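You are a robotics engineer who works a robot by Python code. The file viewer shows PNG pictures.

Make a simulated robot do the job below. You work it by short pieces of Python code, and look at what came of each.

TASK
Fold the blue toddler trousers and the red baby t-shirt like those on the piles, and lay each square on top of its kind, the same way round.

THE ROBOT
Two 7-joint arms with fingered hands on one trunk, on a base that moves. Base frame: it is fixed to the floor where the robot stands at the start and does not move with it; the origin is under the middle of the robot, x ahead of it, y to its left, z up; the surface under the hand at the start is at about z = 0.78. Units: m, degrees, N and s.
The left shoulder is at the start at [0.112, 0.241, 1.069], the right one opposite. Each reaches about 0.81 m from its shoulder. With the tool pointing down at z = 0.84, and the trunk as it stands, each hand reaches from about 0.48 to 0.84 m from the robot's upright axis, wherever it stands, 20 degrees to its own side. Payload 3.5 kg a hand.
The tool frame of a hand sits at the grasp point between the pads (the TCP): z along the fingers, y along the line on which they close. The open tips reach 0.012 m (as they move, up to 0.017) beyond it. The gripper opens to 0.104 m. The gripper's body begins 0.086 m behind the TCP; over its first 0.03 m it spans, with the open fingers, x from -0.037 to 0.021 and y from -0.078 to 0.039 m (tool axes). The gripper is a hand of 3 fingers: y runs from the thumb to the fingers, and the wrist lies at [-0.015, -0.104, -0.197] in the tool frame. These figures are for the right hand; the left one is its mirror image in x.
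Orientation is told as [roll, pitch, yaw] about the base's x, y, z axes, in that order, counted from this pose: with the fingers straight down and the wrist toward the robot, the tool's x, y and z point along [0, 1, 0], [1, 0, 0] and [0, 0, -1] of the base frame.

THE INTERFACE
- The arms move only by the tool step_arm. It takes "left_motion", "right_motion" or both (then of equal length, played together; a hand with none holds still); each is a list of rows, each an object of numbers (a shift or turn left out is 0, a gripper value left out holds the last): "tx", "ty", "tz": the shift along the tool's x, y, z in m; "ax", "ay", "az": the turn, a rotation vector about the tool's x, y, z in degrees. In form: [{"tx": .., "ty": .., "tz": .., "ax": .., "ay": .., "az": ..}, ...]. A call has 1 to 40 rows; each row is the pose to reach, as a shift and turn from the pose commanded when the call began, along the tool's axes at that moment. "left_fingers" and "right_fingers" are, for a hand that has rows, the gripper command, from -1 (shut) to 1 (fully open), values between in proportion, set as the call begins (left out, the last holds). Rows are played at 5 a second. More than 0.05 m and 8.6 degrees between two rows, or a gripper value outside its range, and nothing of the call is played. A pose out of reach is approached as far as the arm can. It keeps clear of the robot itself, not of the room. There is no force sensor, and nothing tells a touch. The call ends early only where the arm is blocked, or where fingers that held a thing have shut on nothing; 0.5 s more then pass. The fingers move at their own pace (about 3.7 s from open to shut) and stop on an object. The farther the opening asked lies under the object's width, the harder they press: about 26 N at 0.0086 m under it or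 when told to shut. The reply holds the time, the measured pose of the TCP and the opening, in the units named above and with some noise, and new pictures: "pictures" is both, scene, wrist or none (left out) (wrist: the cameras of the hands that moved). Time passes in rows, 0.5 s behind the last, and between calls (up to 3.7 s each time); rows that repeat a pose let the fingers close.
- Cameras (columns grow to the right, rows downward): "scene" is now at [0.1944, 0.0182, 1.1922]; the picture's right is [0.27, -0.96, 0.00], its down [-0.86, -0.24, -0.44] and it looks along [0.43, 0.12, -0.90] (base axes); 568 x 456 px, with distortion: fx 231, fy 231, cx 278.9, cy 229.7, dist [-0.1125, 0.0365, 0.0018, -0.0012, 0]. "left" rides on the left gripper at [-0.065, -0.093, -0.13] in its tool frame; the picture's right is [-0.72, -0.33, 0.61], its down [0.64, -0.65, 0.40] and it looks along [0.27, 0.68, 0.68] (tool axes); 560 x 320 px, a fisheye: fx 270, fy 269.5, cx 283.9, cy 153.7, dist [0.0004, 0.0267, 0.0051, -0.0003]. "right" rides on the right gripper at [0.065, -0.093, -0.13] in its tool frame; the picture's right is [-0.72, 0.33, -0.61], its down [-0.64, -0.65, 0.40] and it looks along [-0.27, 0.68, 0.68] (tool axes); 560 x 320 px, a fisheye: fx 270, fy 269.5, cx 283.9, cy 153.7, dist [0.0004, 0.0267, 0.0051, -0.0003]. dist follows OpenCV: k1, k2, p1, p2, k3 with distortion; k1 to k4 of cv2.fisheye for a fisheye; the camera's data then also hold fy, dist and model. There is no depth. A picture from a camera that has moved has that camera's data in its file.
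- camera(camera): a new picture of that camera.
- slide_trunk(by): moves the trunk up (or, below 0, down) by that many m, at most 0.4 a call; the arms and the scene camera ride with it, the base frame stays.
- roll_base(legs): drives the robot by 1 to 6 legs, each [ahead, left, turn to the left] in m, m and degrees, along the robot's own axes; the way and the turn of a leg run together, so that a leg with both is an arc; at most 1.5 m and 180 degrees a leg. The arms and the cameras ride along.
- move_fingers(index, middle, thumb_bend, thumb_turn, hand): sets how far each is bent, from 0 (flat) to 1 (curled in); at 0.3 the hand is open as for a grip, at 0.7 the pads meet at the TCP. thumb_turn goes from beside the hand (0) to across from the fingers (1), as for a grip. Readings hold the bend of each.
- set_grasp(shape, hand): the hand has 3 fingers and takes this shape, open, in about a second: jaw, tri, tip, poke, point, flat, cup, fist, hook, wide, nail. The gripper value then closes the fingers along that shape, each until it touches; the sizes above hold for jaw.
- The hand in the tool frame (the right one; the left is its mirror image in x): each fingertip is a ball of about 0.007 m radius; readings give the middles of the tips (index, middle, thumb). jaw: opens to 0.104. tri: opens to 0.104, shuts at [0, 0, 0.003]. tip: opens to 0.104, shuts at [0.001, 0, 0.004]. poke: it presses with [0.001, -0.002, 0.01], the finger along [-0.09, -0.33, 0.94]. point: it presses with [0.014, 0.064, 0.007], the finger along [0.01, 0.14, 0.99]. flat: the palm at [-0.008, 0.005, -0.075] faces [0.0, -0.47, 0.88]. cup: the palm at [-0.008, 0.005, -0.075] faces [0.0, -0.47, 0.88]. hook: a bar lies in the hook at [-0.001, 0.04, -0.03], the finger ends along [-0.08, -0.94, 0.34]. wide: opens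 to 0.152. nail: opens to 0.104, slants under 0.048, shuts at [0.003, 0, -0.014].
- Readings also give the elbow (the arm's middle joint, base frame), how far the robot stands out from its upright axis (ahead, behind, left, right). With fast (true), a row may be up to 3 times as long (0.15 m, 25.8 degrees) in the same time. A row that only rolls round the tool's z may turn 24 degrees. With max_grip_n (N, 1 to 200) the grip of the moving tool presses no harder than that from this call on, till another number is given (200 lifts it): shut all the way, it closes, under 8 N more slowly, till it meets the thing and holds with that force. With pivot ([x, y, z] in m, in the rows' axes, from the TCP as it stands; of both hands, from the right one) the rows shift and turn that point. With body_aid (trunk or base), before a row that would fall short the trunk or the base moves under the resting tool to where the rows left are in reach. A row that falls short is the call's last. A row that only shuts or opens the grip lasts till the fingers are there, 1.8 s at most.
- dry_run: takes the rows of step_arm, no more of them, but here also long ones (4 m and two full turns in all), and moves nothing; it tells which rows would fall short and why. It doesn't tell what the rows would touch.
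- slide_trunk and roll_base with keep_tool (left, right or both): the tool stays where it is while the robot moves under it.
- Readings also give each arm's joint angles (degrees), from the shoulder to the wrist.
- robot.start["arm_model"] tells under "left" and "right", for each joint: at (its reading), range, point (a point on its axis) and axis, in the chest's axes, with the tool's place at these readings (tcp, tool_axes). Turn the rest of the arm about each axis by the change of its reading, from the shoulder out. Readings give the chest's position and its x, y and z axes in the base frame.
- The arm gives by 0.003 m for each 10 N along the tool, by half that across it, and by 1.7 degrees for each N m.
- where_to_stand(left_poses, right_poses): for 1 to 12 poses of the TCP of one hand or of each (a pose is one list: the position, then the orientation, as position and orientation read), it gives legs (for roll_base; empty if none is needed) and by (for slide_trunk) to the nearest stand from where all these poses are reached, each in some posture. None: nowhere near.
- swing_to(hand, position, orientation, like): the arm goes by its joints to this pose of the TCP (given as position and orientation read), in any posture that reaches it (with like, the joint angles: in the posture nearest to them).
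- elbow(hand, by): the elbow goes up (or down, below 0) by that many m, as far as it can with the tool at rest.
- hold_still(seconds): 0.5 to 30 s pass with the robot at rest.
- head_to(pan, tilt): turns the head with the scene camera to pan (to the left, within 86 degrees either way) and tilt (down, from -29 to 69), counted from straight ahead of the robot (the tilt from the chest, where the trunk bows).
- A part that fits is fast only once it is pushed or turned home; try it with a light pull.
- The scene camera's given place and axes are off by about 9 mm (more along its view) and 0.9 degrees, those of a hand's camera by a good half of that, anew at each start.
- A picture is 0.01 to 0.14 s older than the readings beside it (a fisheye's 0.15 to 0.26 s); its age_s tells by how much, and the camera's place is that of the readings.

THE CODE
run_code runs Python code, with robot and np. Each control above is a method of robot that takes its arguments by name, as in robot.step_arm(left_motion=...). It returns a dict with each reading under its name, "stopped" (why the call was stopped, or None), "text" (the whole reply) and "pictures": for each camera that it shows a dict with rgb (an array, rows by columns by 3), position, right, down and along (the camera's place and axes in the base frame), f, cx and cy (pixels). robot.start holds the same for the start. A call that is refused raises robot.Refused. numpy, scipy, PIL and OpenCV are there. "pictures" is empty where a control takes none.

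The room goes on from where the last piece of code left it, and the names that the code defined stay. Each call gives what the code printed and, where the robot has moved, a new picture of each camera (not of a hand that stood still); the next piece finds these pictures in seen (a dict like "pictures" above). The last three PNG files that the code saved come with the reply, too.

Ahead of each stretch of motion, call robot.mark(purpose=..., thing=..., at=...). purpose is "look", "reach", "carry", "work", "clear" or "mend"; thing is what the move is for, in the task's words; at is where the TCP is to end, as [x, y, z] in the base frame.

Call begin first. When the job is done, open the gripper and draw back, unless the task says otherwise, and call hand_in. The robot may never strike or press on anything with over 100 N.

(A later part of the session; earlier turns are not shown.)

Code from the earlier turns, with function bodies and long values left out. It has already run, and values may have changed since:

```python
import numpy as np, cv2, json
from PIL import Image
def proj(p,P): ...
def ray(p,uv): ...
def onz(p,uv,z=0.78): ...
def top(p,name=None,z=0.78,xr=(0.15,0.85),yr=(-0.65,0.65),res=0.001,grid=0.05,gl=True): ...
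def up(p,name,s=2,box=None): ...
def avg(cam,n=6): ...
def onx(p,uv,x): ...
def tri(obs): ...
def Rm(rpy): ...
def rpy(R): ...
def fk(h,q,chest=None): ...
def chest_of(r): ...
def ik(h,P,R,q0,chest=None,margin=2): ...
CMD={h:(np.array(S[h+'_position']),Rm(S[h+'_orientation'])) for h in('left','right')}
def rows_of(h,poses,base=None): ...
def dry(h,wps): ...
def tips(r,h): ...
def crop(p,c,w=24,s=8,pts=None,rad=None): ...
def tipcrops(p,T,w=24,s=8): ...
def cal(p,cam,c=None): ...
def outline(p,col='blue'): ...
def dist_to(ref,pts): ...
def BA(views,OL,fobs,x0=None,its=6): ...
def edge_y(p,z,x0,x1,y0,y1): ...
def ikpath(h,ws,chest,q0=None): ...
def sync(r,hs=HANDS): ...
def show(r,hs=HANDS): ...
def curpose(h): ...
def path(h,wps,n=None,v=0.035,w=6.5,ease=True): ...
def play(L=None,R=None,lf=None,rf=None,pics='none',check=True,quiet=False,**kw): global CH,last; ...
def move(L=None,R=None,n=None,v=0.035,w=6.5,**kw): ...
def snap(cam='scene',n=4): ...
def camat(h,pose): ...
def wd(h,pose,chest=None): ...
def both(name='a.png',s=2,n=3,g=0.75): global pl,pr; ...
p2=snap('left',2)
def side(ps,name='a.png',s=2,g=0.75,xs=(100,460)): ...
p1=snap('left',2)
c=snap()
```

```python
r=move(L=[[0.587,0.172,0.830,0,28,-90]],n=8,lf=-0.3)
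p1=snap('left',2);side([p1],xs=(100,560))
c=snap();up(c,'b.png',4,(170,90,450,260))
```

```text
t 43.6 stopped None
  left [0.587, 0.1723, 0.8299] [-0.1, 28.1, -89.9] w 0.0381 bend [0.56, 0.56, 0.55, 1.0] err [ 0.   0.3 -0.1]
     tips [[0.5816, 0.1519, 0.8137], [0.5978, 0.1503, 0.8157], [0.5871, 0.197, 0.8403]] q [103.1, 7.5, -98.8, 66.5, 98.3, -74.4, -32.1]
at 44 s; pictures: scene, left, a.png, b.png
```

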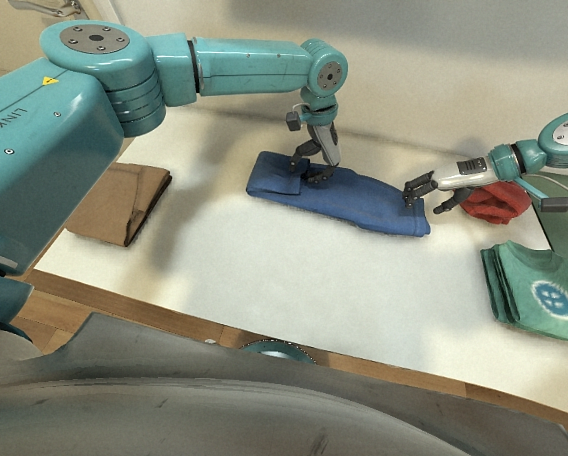

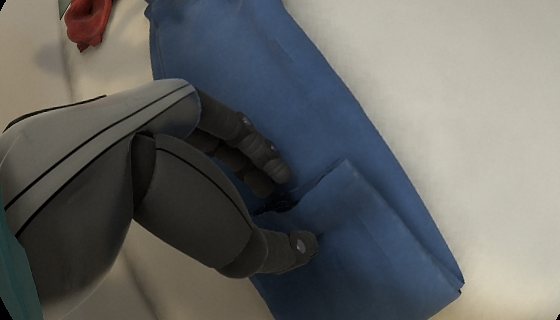

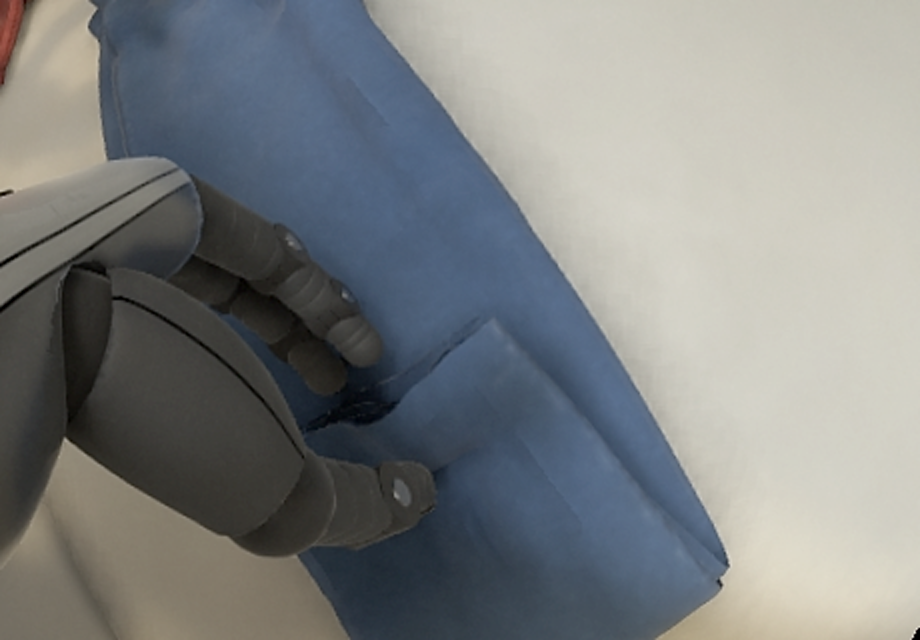

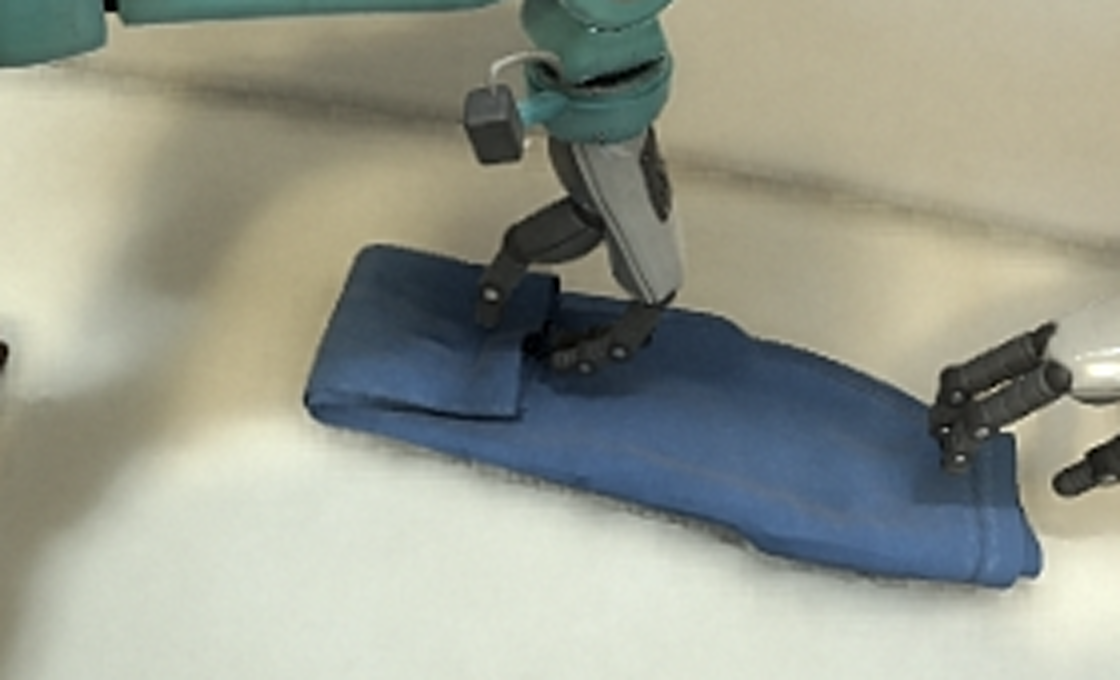

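```python
robot.mark(purpose='reach',thing='waistband of the blue toddler trousers',at=[0.553,-0.114,0.794])
Lw=[[0.585,0.19,0.875,0,18,-82],[0.56,0.33,0.92,0,5,-40],[0.53,0.45,0.92,0,0,5]]
PL=path('left',Lw,w=8);n=len(PL)
PR=path('right',[[0.553,-0.114,0.812,0,-3,90],[0.553,-0.114,0.7942,0,-3,90]],n=n)
r=play(PL,PR)
p1=snap('right',2)
r=play(R=path('right',[[0.553,-0.088,0.7928,0,-3,90]],n=9,ease=False),rf=-1)
p2=snap('right',2);side([p1,p2])
c=snap();top(c,'c.png',z=0.805,xr=(0.42,0.72),yr=(-0.2,0.4),res=0.0005)
```

```text
t 47.5 stopped None
  left [0.5298, 0.4501, 0.9204] [-0.1, 0.1, 5.2] w 0.0381 bend [0.56, 0.56, 0.55, 1.0] err [-0.2  0.1  0.4]
     tips [[0.5558, 0.447, 0.9157], [0.5548, 0.4632, 0.9182], [0.5032, 0.4478, 0.9179]] q [113.9, 74.6, -97.2, 128.9, 61.5, -72.7, 64.3]
  right [0.553, -0.1134, 0.7942] [-0.2, -3.1, 89.8] w 0.051 bend [0.5, 0.5, 0.51, 1.0] err [0.  0.6 0. ]
     tips [[0.5467, -0.0807, 0.7932], [0.5638, -0.0806, 0.792], [0.5531, -0.1468, 0.7885]] q [87.4, 56.5, -87.7, 84.9, 121.5, -62.4, -74.7]
t 49.8 stopped None
  right [0.5536, -0.0867, 0.7959] [-0.1, -2.8, 89.7] w 0.0 bend [0.69, 0.7, 0.68, 1.0] err [0.6 1.3 3.1]
     tips [[0.5457, -0.0812, 0.791], [0.5647, -0.0829, 0.7921], [0.555, -0.1025, 0.7908]] q [87.7, 54.1, -87.8, 86.8, 119.2, -60.5, -70.0]
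at 50 s; pictures: scene, right, left, a.png, c.png
```

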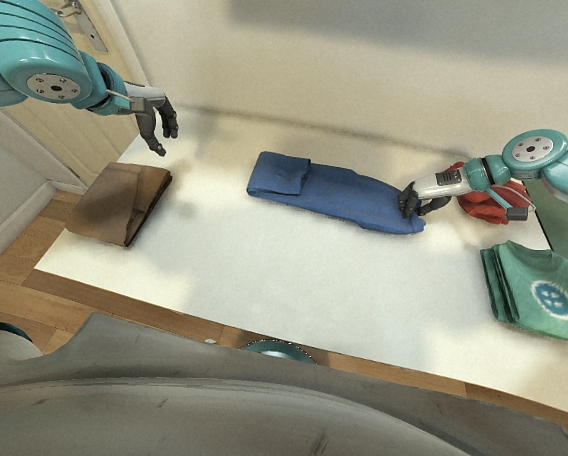

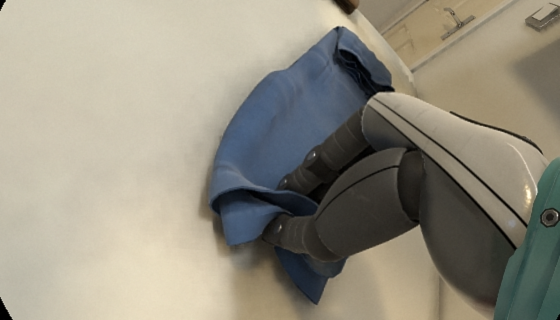

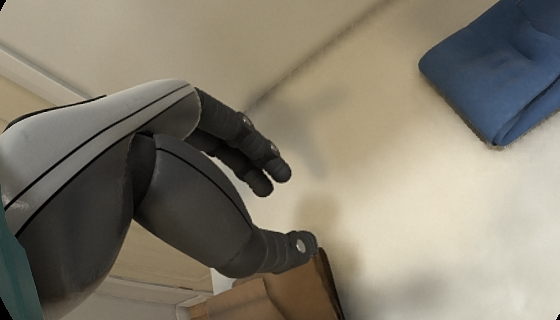

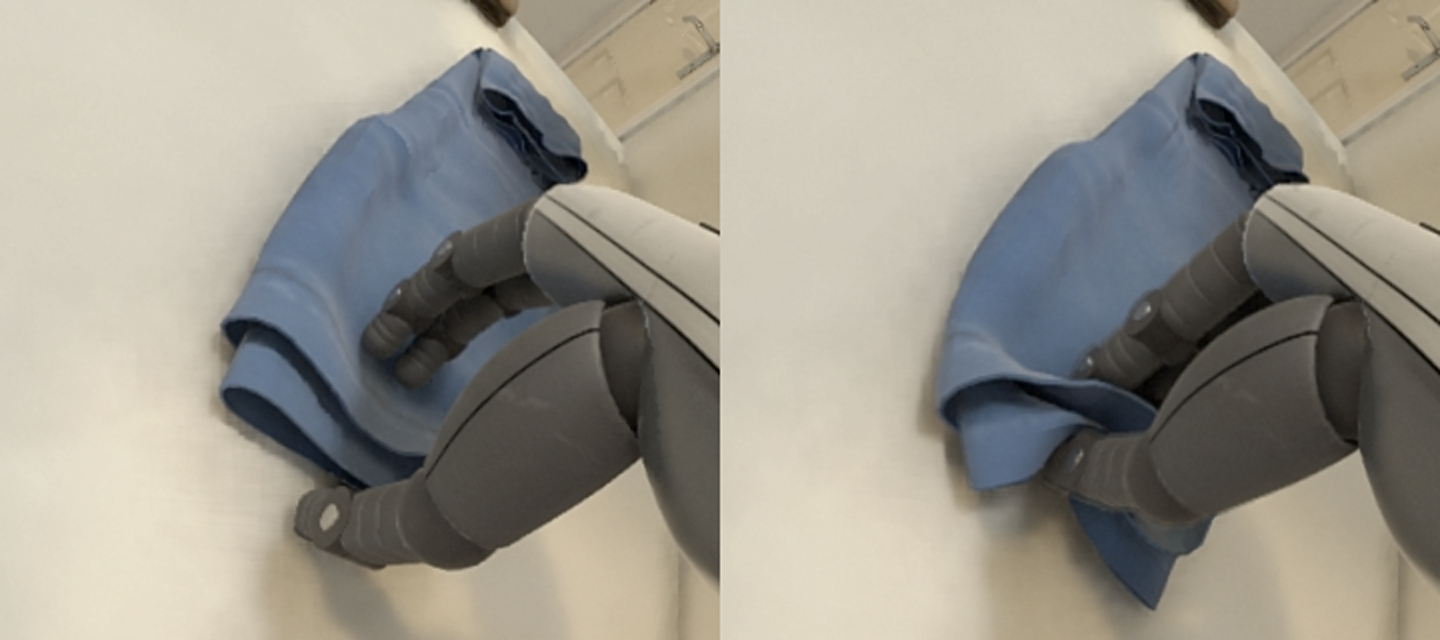

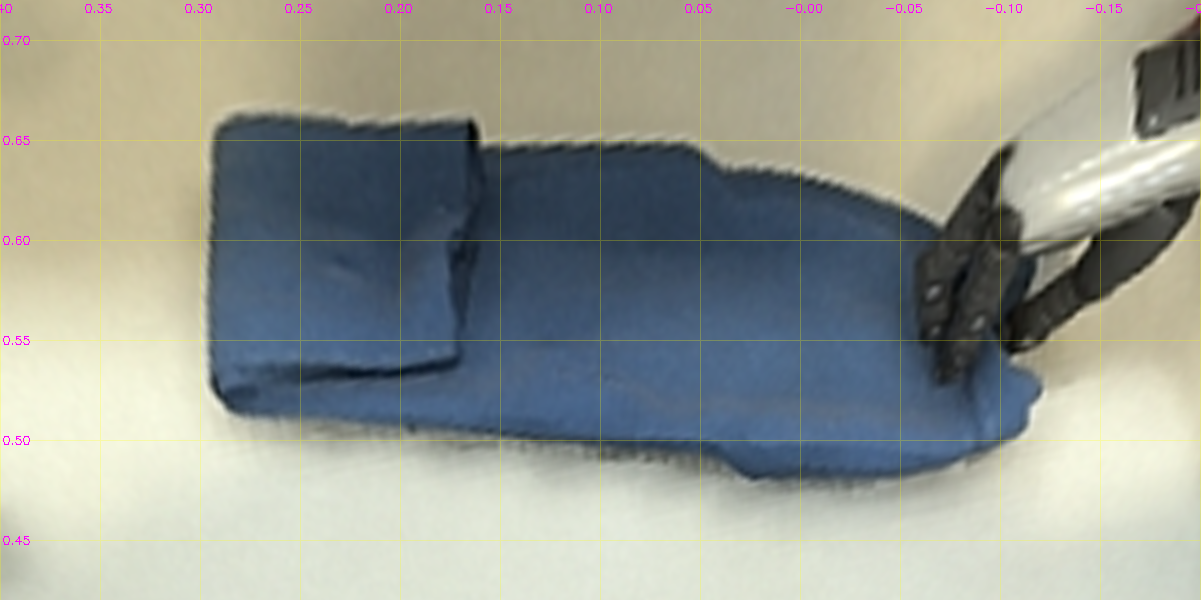

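```python
robot.mark(purpose='work',thing='fold the waist of the blue toddler trousers over the hems',at=[0.557,0.243,0.853])
Rw=[[0.553,-0.072,0.838,0,0,90],[0.554,-0.005,0.908,0,6,90],[0.555,0.085,0.935,0,14,90],[0.556,0.18,0.908,0,24,90],[0.557,0.240,0.856,0,30,90]]
PR=path('right',Rw,n=22)
print(robot.dry_run(right_motion=rows_of('right',PR))['text'])
print(robot.dry_run(right_motion=rows_of('right',PR+path('right',[[0.557,0.275,0.852,0,15,90]],n=1)))['text'])
```

```text
every row is in reach
right fingertips at the last pose, as now bent (base frame): [[0.552, 0.242, 0.849], [0.568, 0.242, 0.85], [0.559, 0.228, 0.857]]
every row is in reach
right fingertips at the last pose, as now bent (base frame): [[0.552, 0.278, 0.846], [0.568, 0.278, 0.847], [0.559, 0.262, 0.85]]
at 50 s; pictures: scene
```

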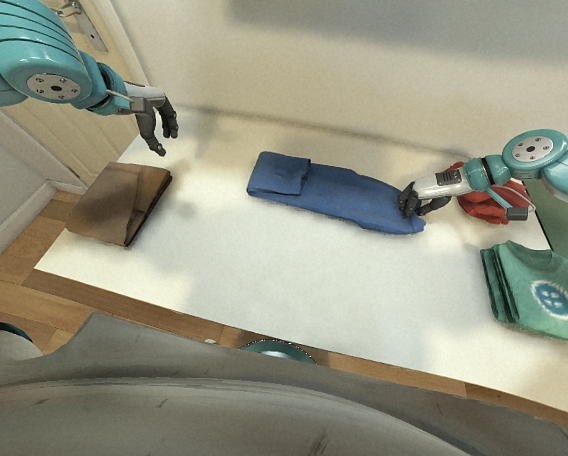

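```python
r=play(R=PR)
both()
c=snap();up(c,'b.png',4,(170,90,450,260))
top(c,'c.png',z=0.815,xr=(0.42,0.72),yr=(-0.05,0.4),res=0.0005)
```

```text
t 55.2 stopped None
  right [0.5579, 0.24, 0.8543] [-0.2, 30.1, 89.7] w 0.0 bend [0.7, 0.71, 0.68, 1.0] err [ 0.9  0.  -1.7]
     tips [[0.5525, 0.2399, 0.8505], [0.5689, 0.24, 0.85], [0.5587, 0.2274, 0.8563]] q [103.1, -18.1, -95.1, 42.4, 97.0, -80.4, -29.9]
at 56 s; pictures: scene, right, a.png, b.png, c.png
```

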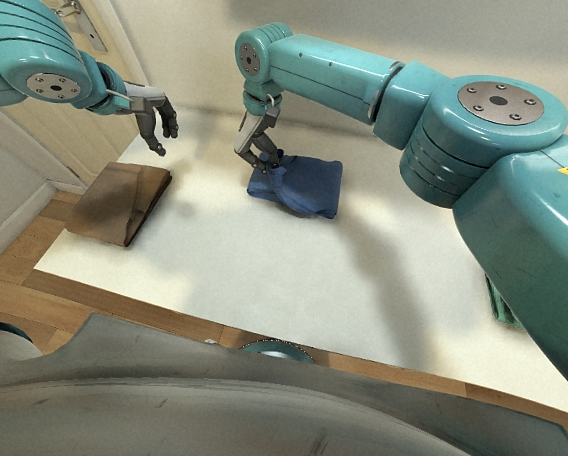

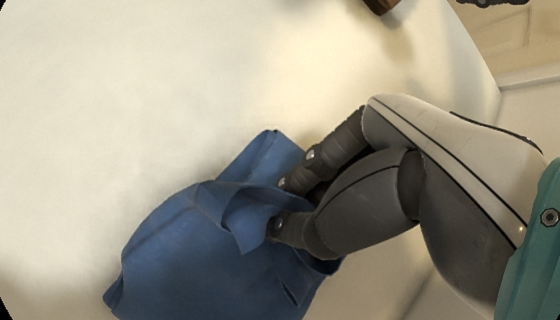

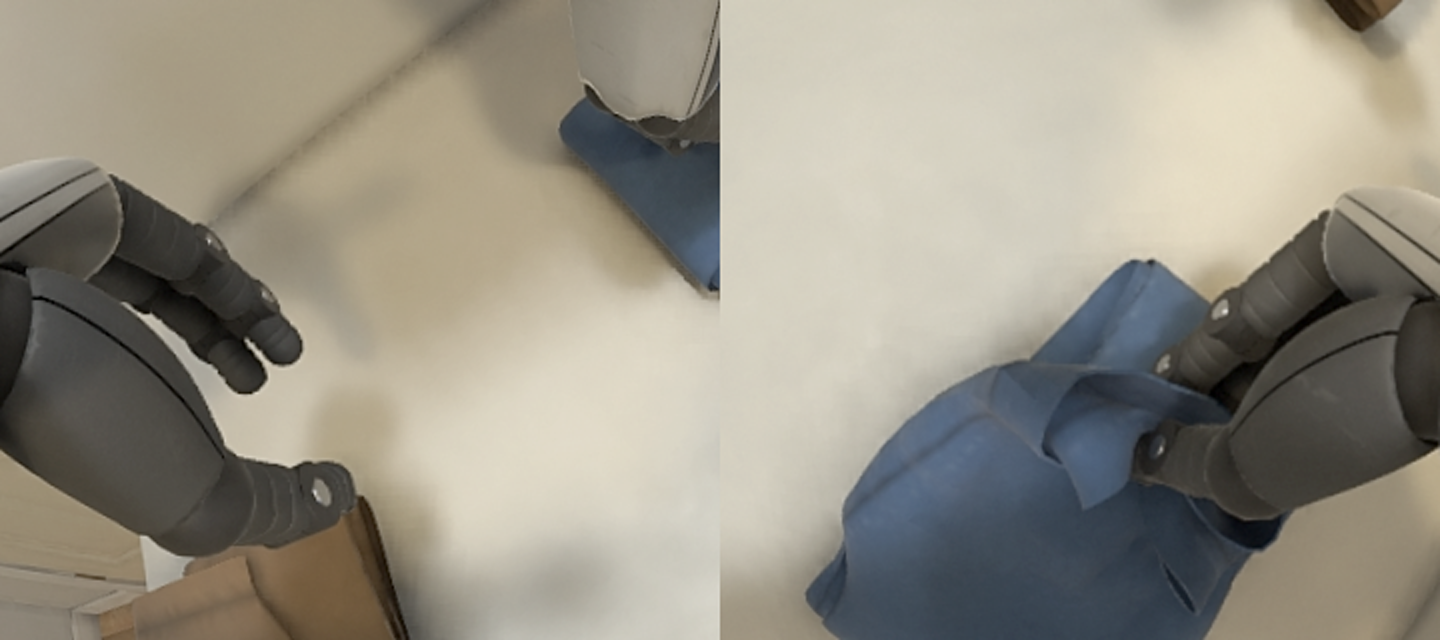

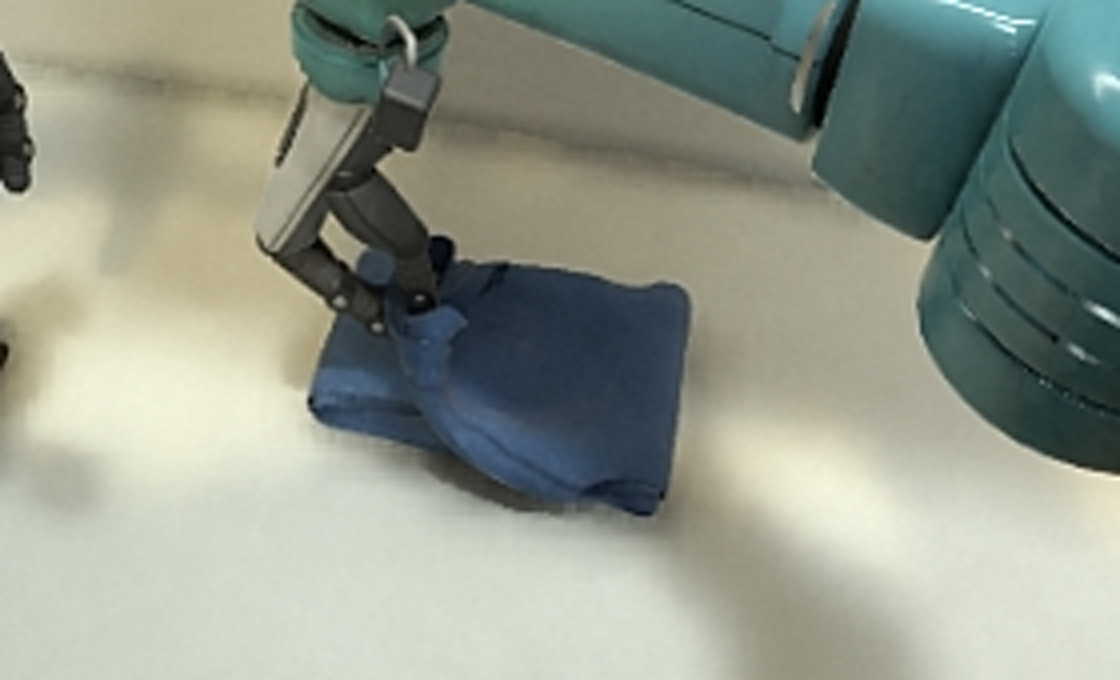

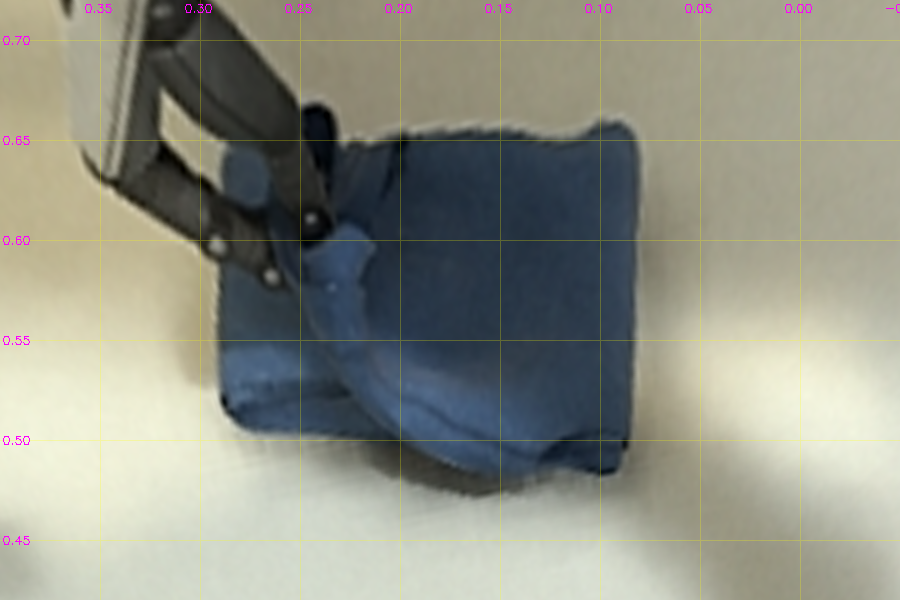

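```python
r=move(R=[[0.557,0.278,0.846,0,17,90]],n=8,rf=-0.2)
p1=snap('right',2)
c=snap();up(c,'b.png',4,(170,90,450,260));side([p1],xs=(0,460))
```

```text
t 57.8 stopped None
  right [0.5579, 0.278, 0.844] [-0.1, 17.2, 89.8] w 0.0416 bend [0.54, 0.54, 0.54, 1.0] err [ 0.9  0.  -2. ]
     tips [[0.5525, 0.3036, 0.8317], [0.569, 0.3029, 0.8325], [0.5577, 0.2489, 0.8499]] q [99.3, -14.8, -90.5, 46.9, 96.6, -70.4, -30.0]
at 58 s; pictures: scene, right, b.png, a.png
```

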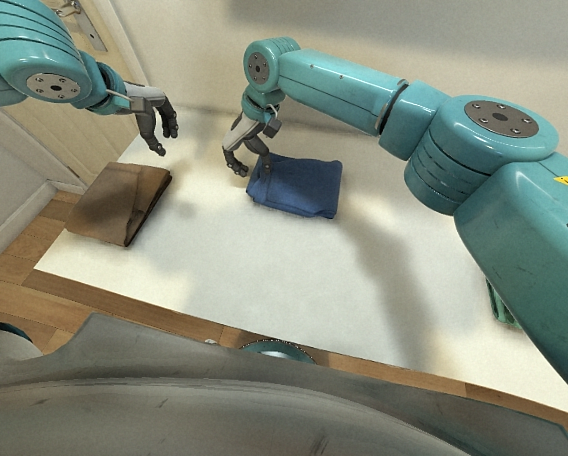

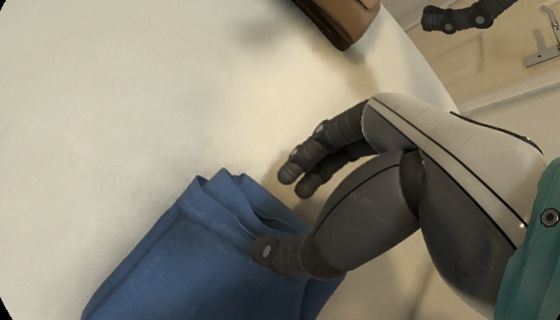

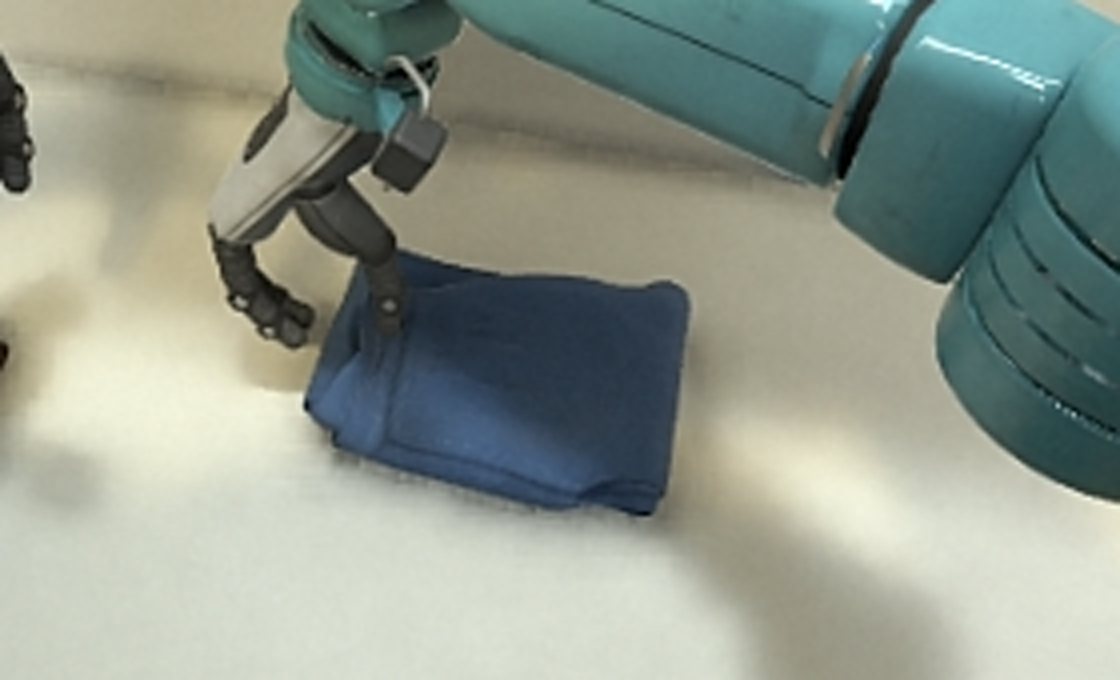

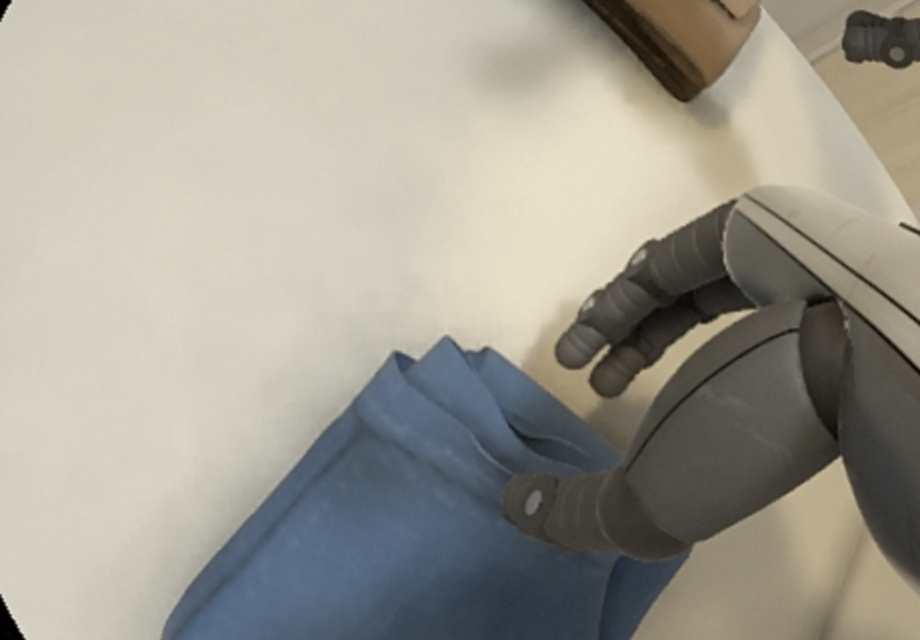

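```python
robot.mark(purpose='reach',thing='folded blue toddler trousers',at=[0.567,0.272,0.817])
Rw=[[0.555,0.265,0.885,0,10,88],[0.55,0.08,0.93,0,0,55],[0.54,-0.14,0.94,0,0,15]]
Lw=[[0.55,0.42,0.915,0,12,40],[0.565,0.32,0.89,0,30,82],[0.567,0.285,0.865,0,35,90]]
PR=path('right',Rw,n=16);PL=path('left',Lw,n=17)
PL=[CMD['left']]*3+PL
t=robot.dry_run(left_motion=rows_of('left',PL+[(np.array([0.567,0.272,0.817]),Rm([0,35,90])),(np.array([0.567,0.25,0.80]),Rm([0,35,90])),(np.array([0.55,0.27,0.9]),Rm([0,20,85])),(np.array([0.48,0.40,1.0]),Rm([0,10,45])),(np.array([0.40,0.58,1.0]),Rm([0,10,0])),(np.array([0.50,0.58,0.85]),Rm([0,35,0]))]))['text'];print(t)
if 'short' not in t:
    r=play(PL,PR,lf=0.35)
    both()
    c=snap();top(c,'c.png',z=0.82,xr=(0.28,0.72),yr=(0.03,0.70),res=0.0005)
```

```text
left hand would fall short: row 20, 21, 22, 23, 24, 25 (row 20: the arm would meet the other arm; short by 0.005 m and 1.0 degrees; another posture of the arm reaches the last pose; with body_aid the robot looks for a place from which the rows are in reach)
left fingertips at the last pose, as now bent (base frame): [[0.518, 0.573, 0.832], [0.52, 0.59, 0.833], [0.476, 0.579, 0.863]]
at 58 s; pictures: scene
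```

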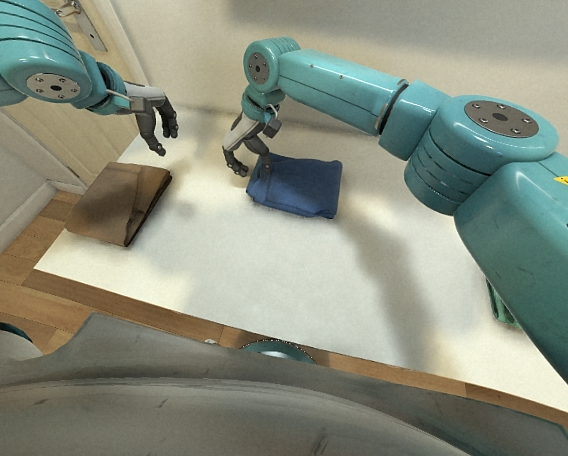

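```python
def PP(w): return (np.array(w[:3],float),Rm(w[3:]))
ext=[PP(w) for w in ([0.567,0.272,0.817,0,35,90],[0.567,0.25,0.80,0,35,90],[0.55,0.27,0.9,0,20,85],[0.48,0.40,1.0,0,10,45],[0.40,0.58,1.0,0,10,0],[0.50,0.58,0.85,0,35,0])]
A=PL+ext;Bq=PR+[PR[-1]]*(len(A)-len(PR))
t=robot.dry_run(left_motion=rows_of('left',A),right_motion=rows_of('right',Bq))['text'];print(t)
if 'short' not in t:
    r=play(PL,PR,lf=0.35)
    both()
    c=snap();top(c,'c.png',z=0.82,xr=(0.28,0.72),yr=(0.03,0.70),res=0.0005)
```

```text
every row is in reach
left fingertips at the last pose, as now bent (base frame): [[0.518, 0.573, 0.832], [0.52, 0.59, 0.833], [0.476, 0.579, 0.863]]
right fingertips at the last pose, as now bent (base frame): [[0.566, -0.126, 0.936], [0.57, -0.142, 0.936], [0.512, -0.146, 0.937]]
t 62.4 stopped None
  left [0.5672, 0.2849, 0.8645] [0.2, 34.9, 90.2] w 0.0686 bend [0.43, 0.43, 0.44, 0.99] err [ 0.2 -0.1 -0.5]
     tips [[0.5736, 0.3167, 0.8374], [0.5562, 0.317, 0.8371], [0.5673, 0.2479, 0.8865]] q [103.1, 37.0, -91.7, 97.4, 88.9, -90.2, 150.6]
  right [0.5396, -0.1389, 0.9393] [0.0, -0.1, 15.0] w 0.0416 bend [0.54, 0.54, 0.54, 1.0] err [-0.4  1.1 -0.7]
     tips [[0.5653, -0.1263, 0.9351], [0.5687, -0.1425, 0.9357], [0.5111, -0.1464, 0.9362]] q [109.3, 72.9, -88.4, 124.0, 72.6, -65.6, 40.4]
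at 62 s; pictures: scene, right, left, a.png, c.png
```

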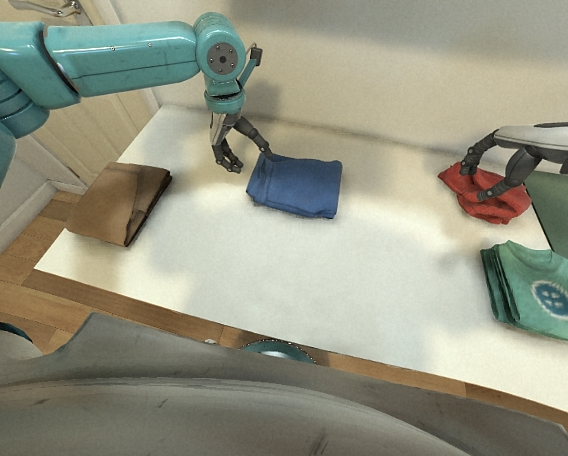

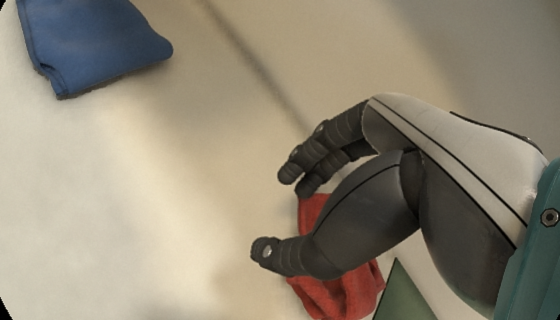

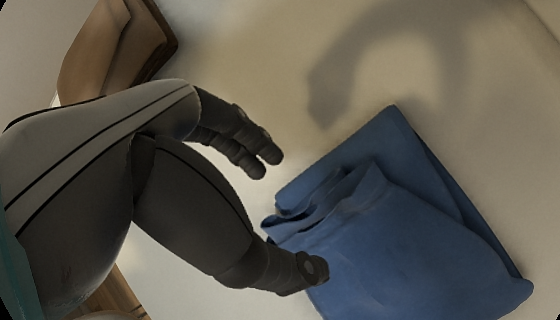

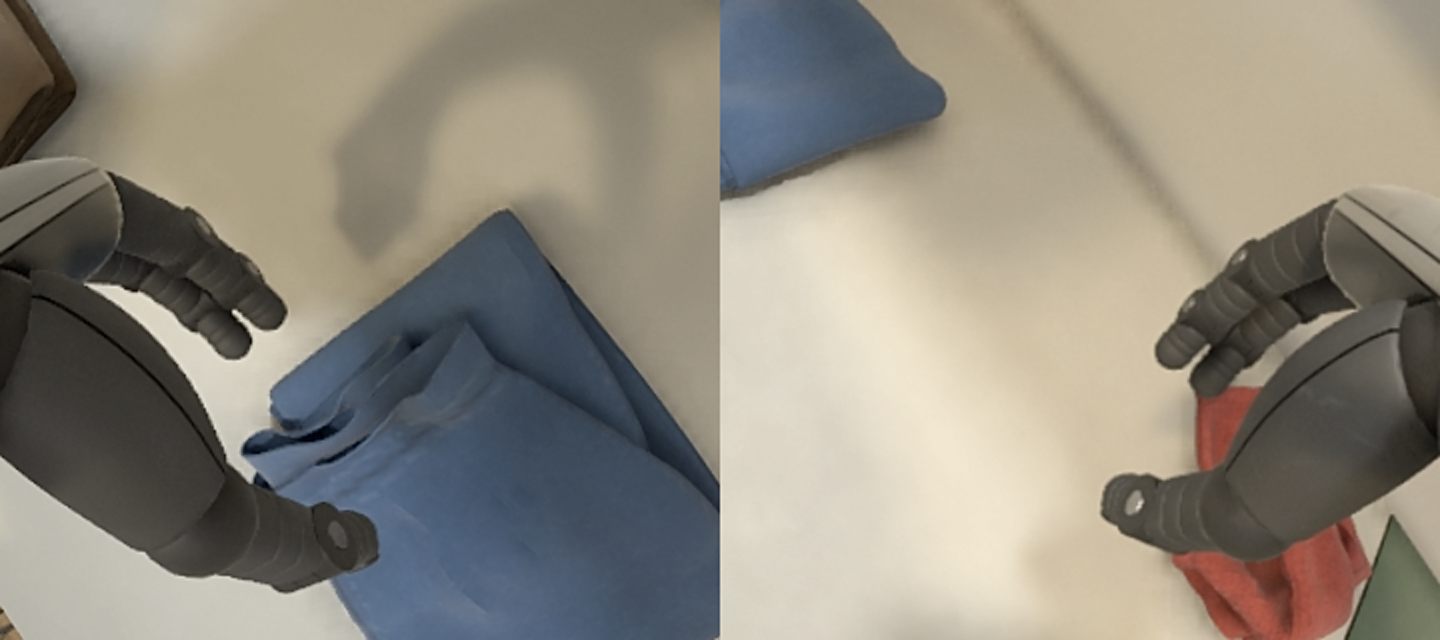

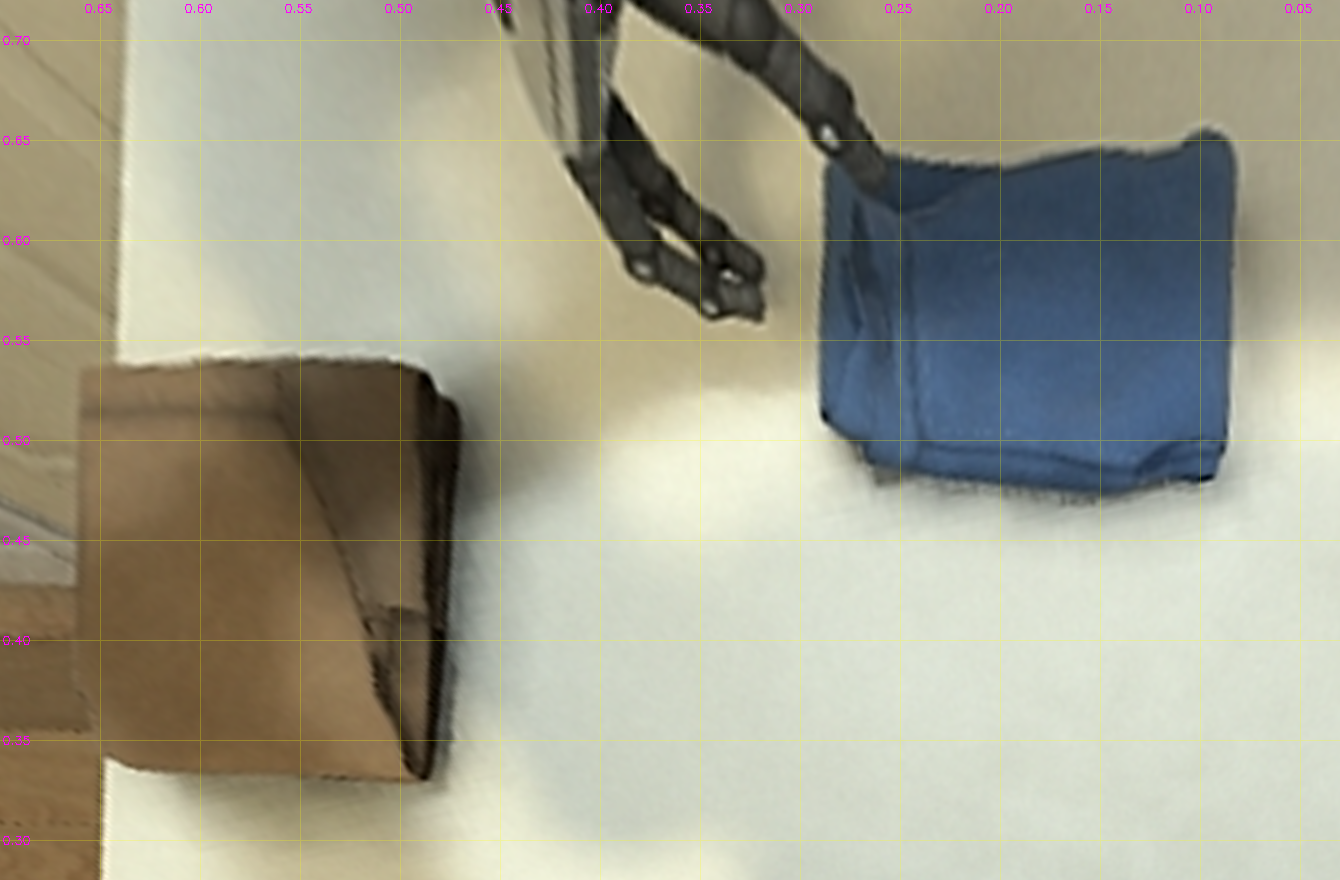

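```python
a=top(pl,None,z=0.80,xr=(0.46,0.70),yr=(0.08,0.34),res=0.0004,grid=0.02)
b=top(pl,None,z=0.825,xr=(0.46,0.70),yr=(0.08,0.34),res=0.0004,grid=0.02)
Image.fromarray((255*(np.hstack([a,b])/255.)**0.7).astype(np.uint8)).save('a.png')
print(pl['position'])
```

```text
[0.63168524 0.27879752 1.0167112 ]
at 62 s; pictures: a.png
```

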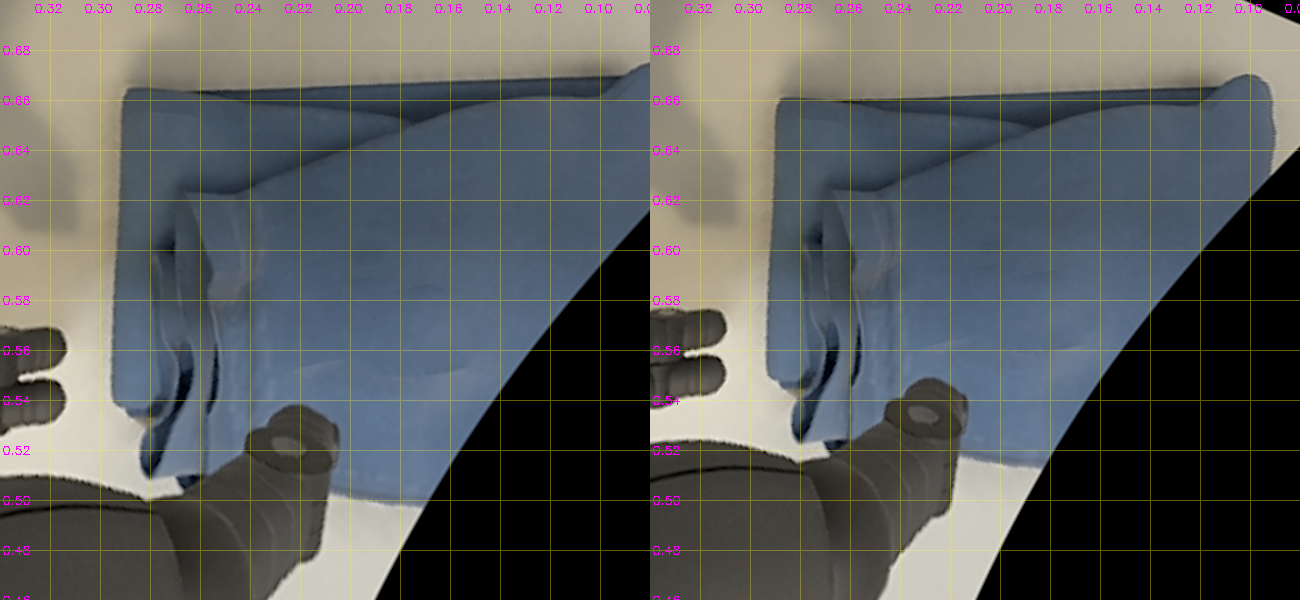

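```python
def from_thumb(th,g,pitch,yaw,dz=0.0035):
    R=Rm([0,pitch,yaw]);return (np.array(th)+R[:,1]*g/2-R[:,2]*dz,R)
def w6(pr): return list(pr[0])+list(rpy(pr[1]))
th=[0.574,0.234,0.808]
p0=from_thumb(th,0.0846,12.6,90)
r=move(L=[w6((p0[0]+[0,0,0.03],Rm([0,18,90]))),w6(p0)],n=7)
p1=snap('left',2)
gs=np.linspace(0.0846,0.020,13)[1:]
P=[from_thumb(th,g,min(40,np.degrees(np.arcsin(min(1,0.0185/g)))),90) for g in gs]
r=play(L=P,lf=-1)
p2=snap('left',2);side([p1,p2],xs=(140,560),s=1.7)
c=snap();up(c,'b.png',5,(190,110,370,240))
```

```text
t 64.2 stopped None
  left [0.5743, 0.2757, 0.8016] [0.0, 12.6, 90.1] w 0.0686 bend [0.43, 0.43, 0.44, 0.99] err [ 0.3 -0.3 -0.6]
     tips [[0.5807, 0.3154, 0.7886], [0.5633, 0.3158, 0.7884], [0.5744, 0.2332, 0.8079]] q [102.1, 19.2, -103.2, 86.0, 80.5, -99.0, 157.4]
t 67.1 stopped None
  left [0.5743, 0.2438, 0.8041] [-0.1, 40.0, 90.0] w 0.0086 bend [0.68, 0.69, 0.6, 1.0] err [ 0.3 -0.1 -0.2]
     tips [[0.58, 0.2471, 0.796], [0.5635, 0.2452, 0.7965], [0.5741, 0.2233, 0.8161]] q [95.9, 32.3, -93.5, 92.6, 84.9, -80.2, 150.9]
at 68 s; pictures: scene, left, a.png, b.png
```

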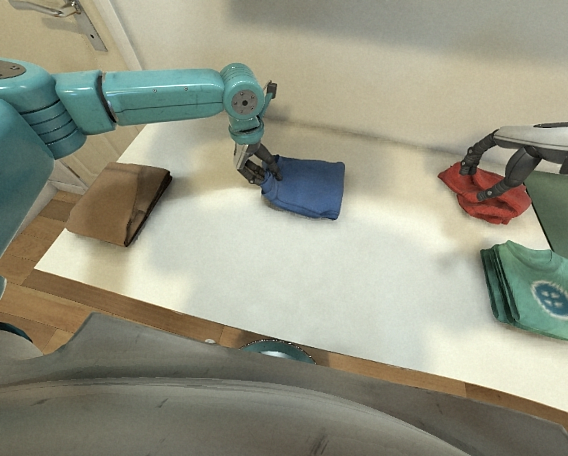

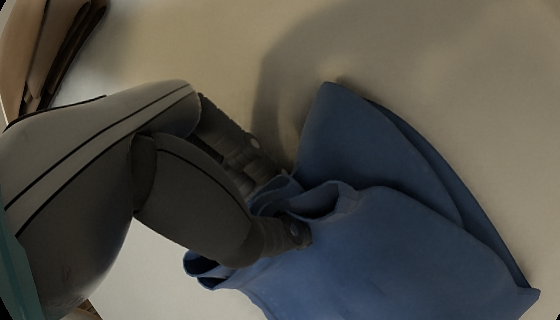

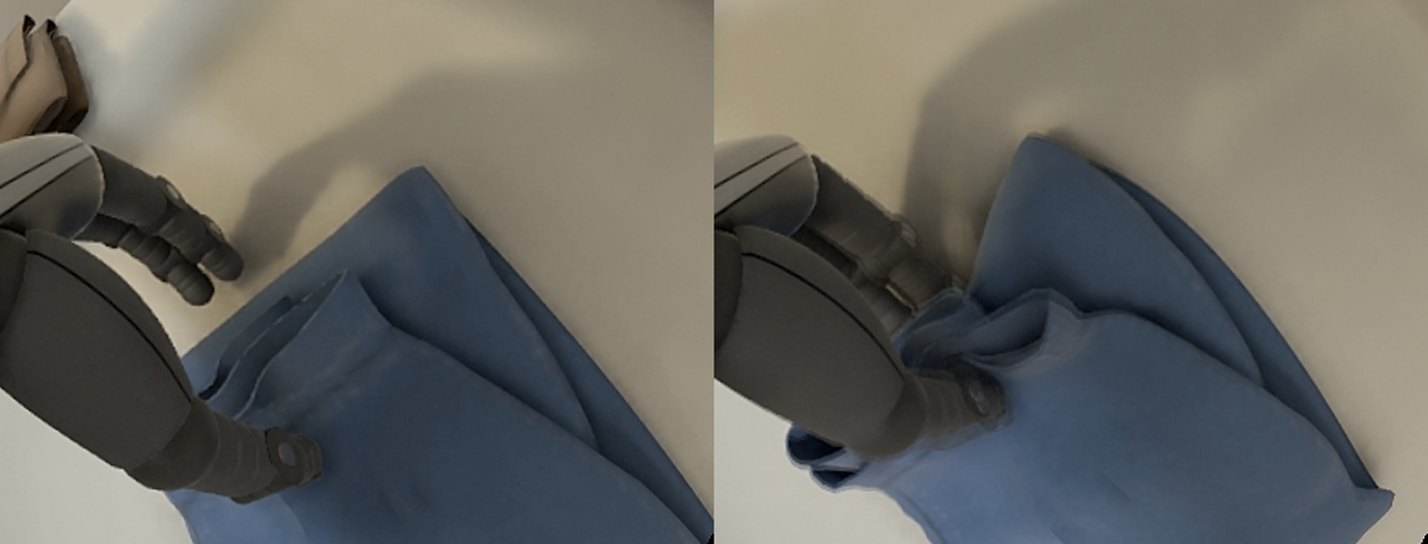

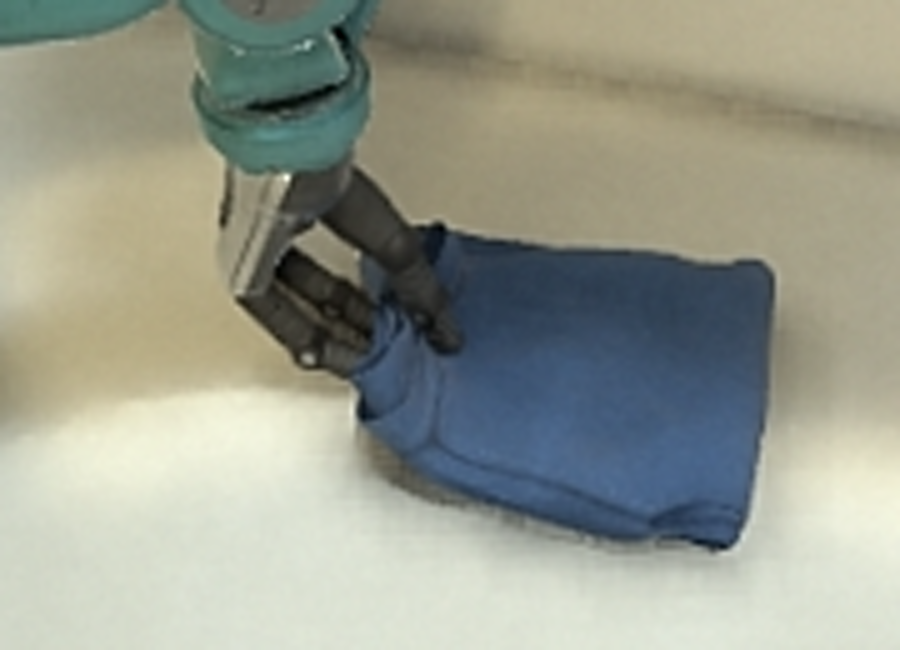

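```python
def shelf(h,P):
    s=1 if h=='left' else -1;m=9
    for p,R in P:
        for off,rad in(([0.015*s,-0.104,-0.197],0.068),([-0.065*s,-0.093,-0.13],0.035),([0,0.0,-0.12],0.05)):
            w=p+R@np.array(off);xf=0.485+0.03*w[1]
            d=np.linalg.norm([max(xf-w[0],0),max(w[1]-0.36,0),max(1.258-w[2],0)])-rad
            m=min(m,d,0.795+0.03*w[1]-w[0]-rad)
    return round(m,3)
robot.mark(purpose='carry',thing='folded blue toddler trousers',at=[0.50,0.575,0.85])
P=path('left',[[0.570,0.240,0.85,0,36,90],[0.55,0.25,0.905,0,30,86]],n=9);print(shelf('left',P))
r=play(L=P)
p2=snap('left',2);side([p2],xs=(140,560),s=1.7)
c=snap();up(c,'b.png',5,(170,90,370,260))
```

```text
0.062
t 70.6 stopped None
  left [0.5503, 0.2498, 0.9045] [-0.2, 29.9, 86.0] w 0.0 bend [0.69, 0.7, 0.64, 1.0] err [ 0.3 -0.2 -0.5]
     tips [[0.5567, 0.2492, 0.8994], [0.5374, 0.2513, 0.8973], [0.5487, 0.2303, 0.9104]] q [108.6, 30.0, -91.3, 98.4, 91.6, -97.1, 154.4]
at 71 s; pictures: scene, left, a.png, b.png
```

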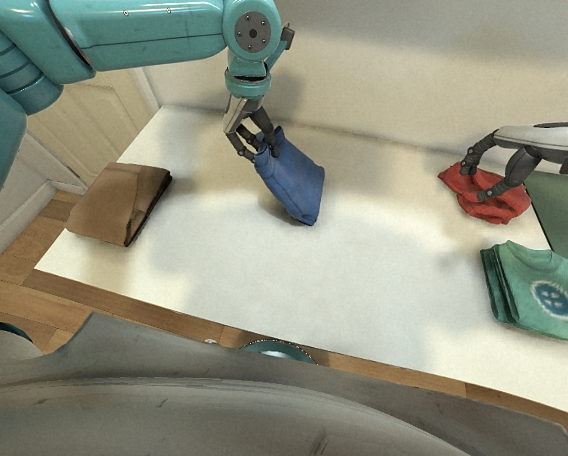

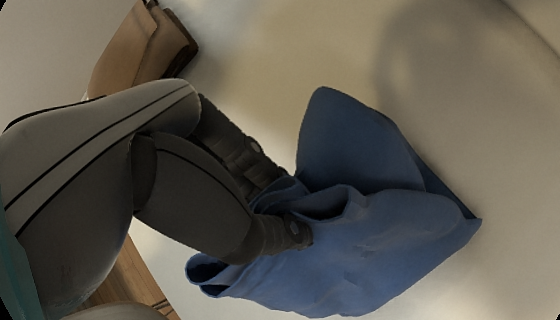

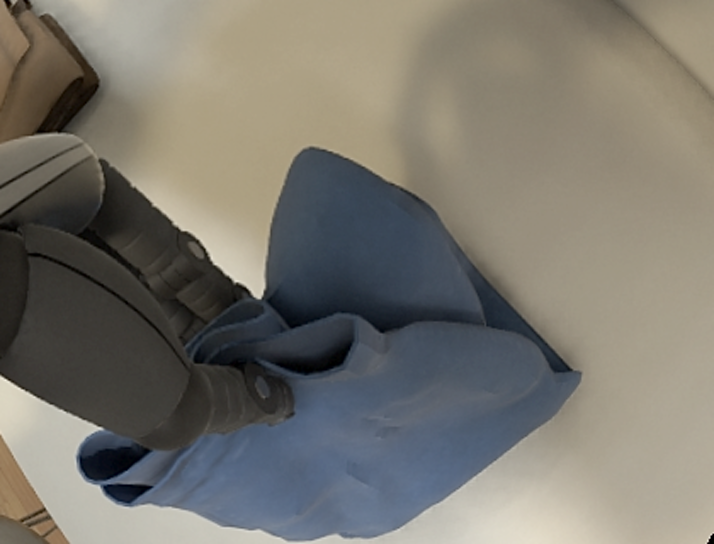

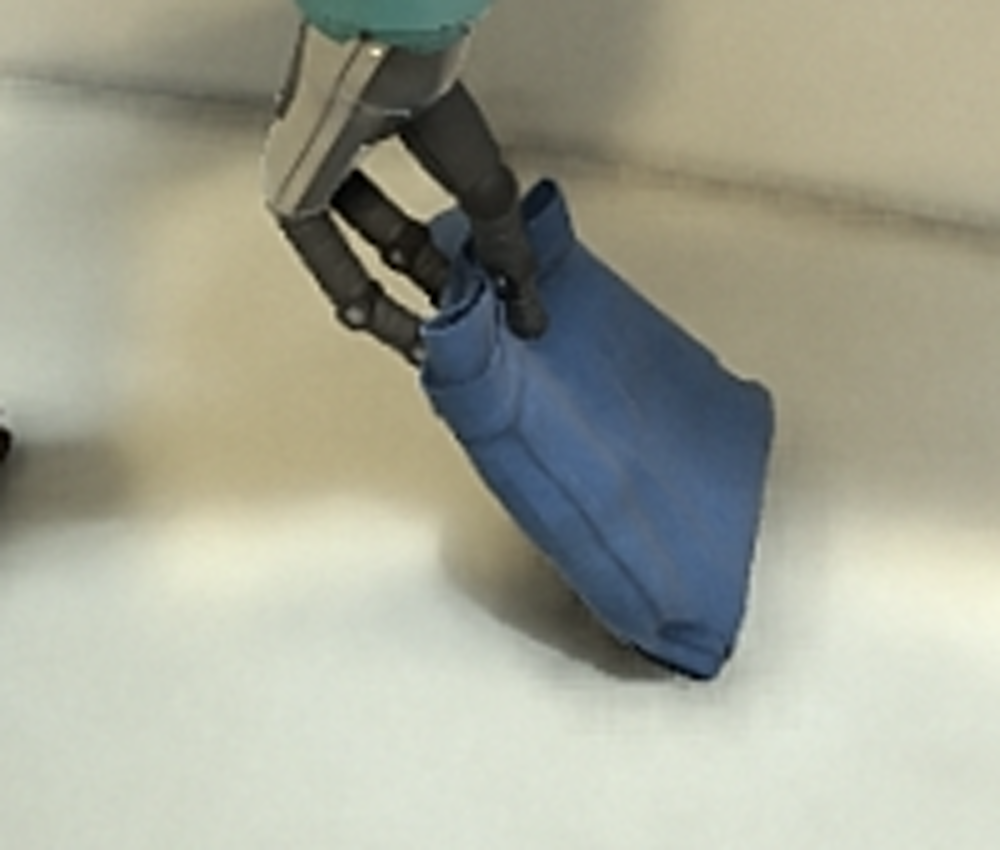

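```python
Lw=[[0.485,0.30,0.95,0,24,72],[0.42,0.40,1.005,0,22,42],[0.392,0.51,1.03,0,22,12],[0.39,0.579,1.025,0,24,0]]
P=path('left',Lw,n=24);print(shelf('left',P),min(wd('left',w6(p)) for p in P))
r=play(L=P)
p2=snap('left',2);side([p2],xs=(100,560),s=1.7)
c=snap();up(c,'b.png',4,(0,60,220,280))
```

```text
0.018 0.291
t 76.5 stopped None
  left [0.3896, 0.579, 1.0243] [0.1, 24.0, 0.1] w 0.0 bend [0.68, 0.71, 0.65, 0.99] err [-0.4  0.  -0.7]
     tips [[0.3912, 0.5735, 1.0185], [0.3882, 0.5908, 1.019], [0.3705, 0.5748, 1.0284]] q [127.3, 91.6, -82.1, 116.2, 98.3, -107.2, 25.9]
at 78 s; pictures: scene, left, a.png, b.png
```

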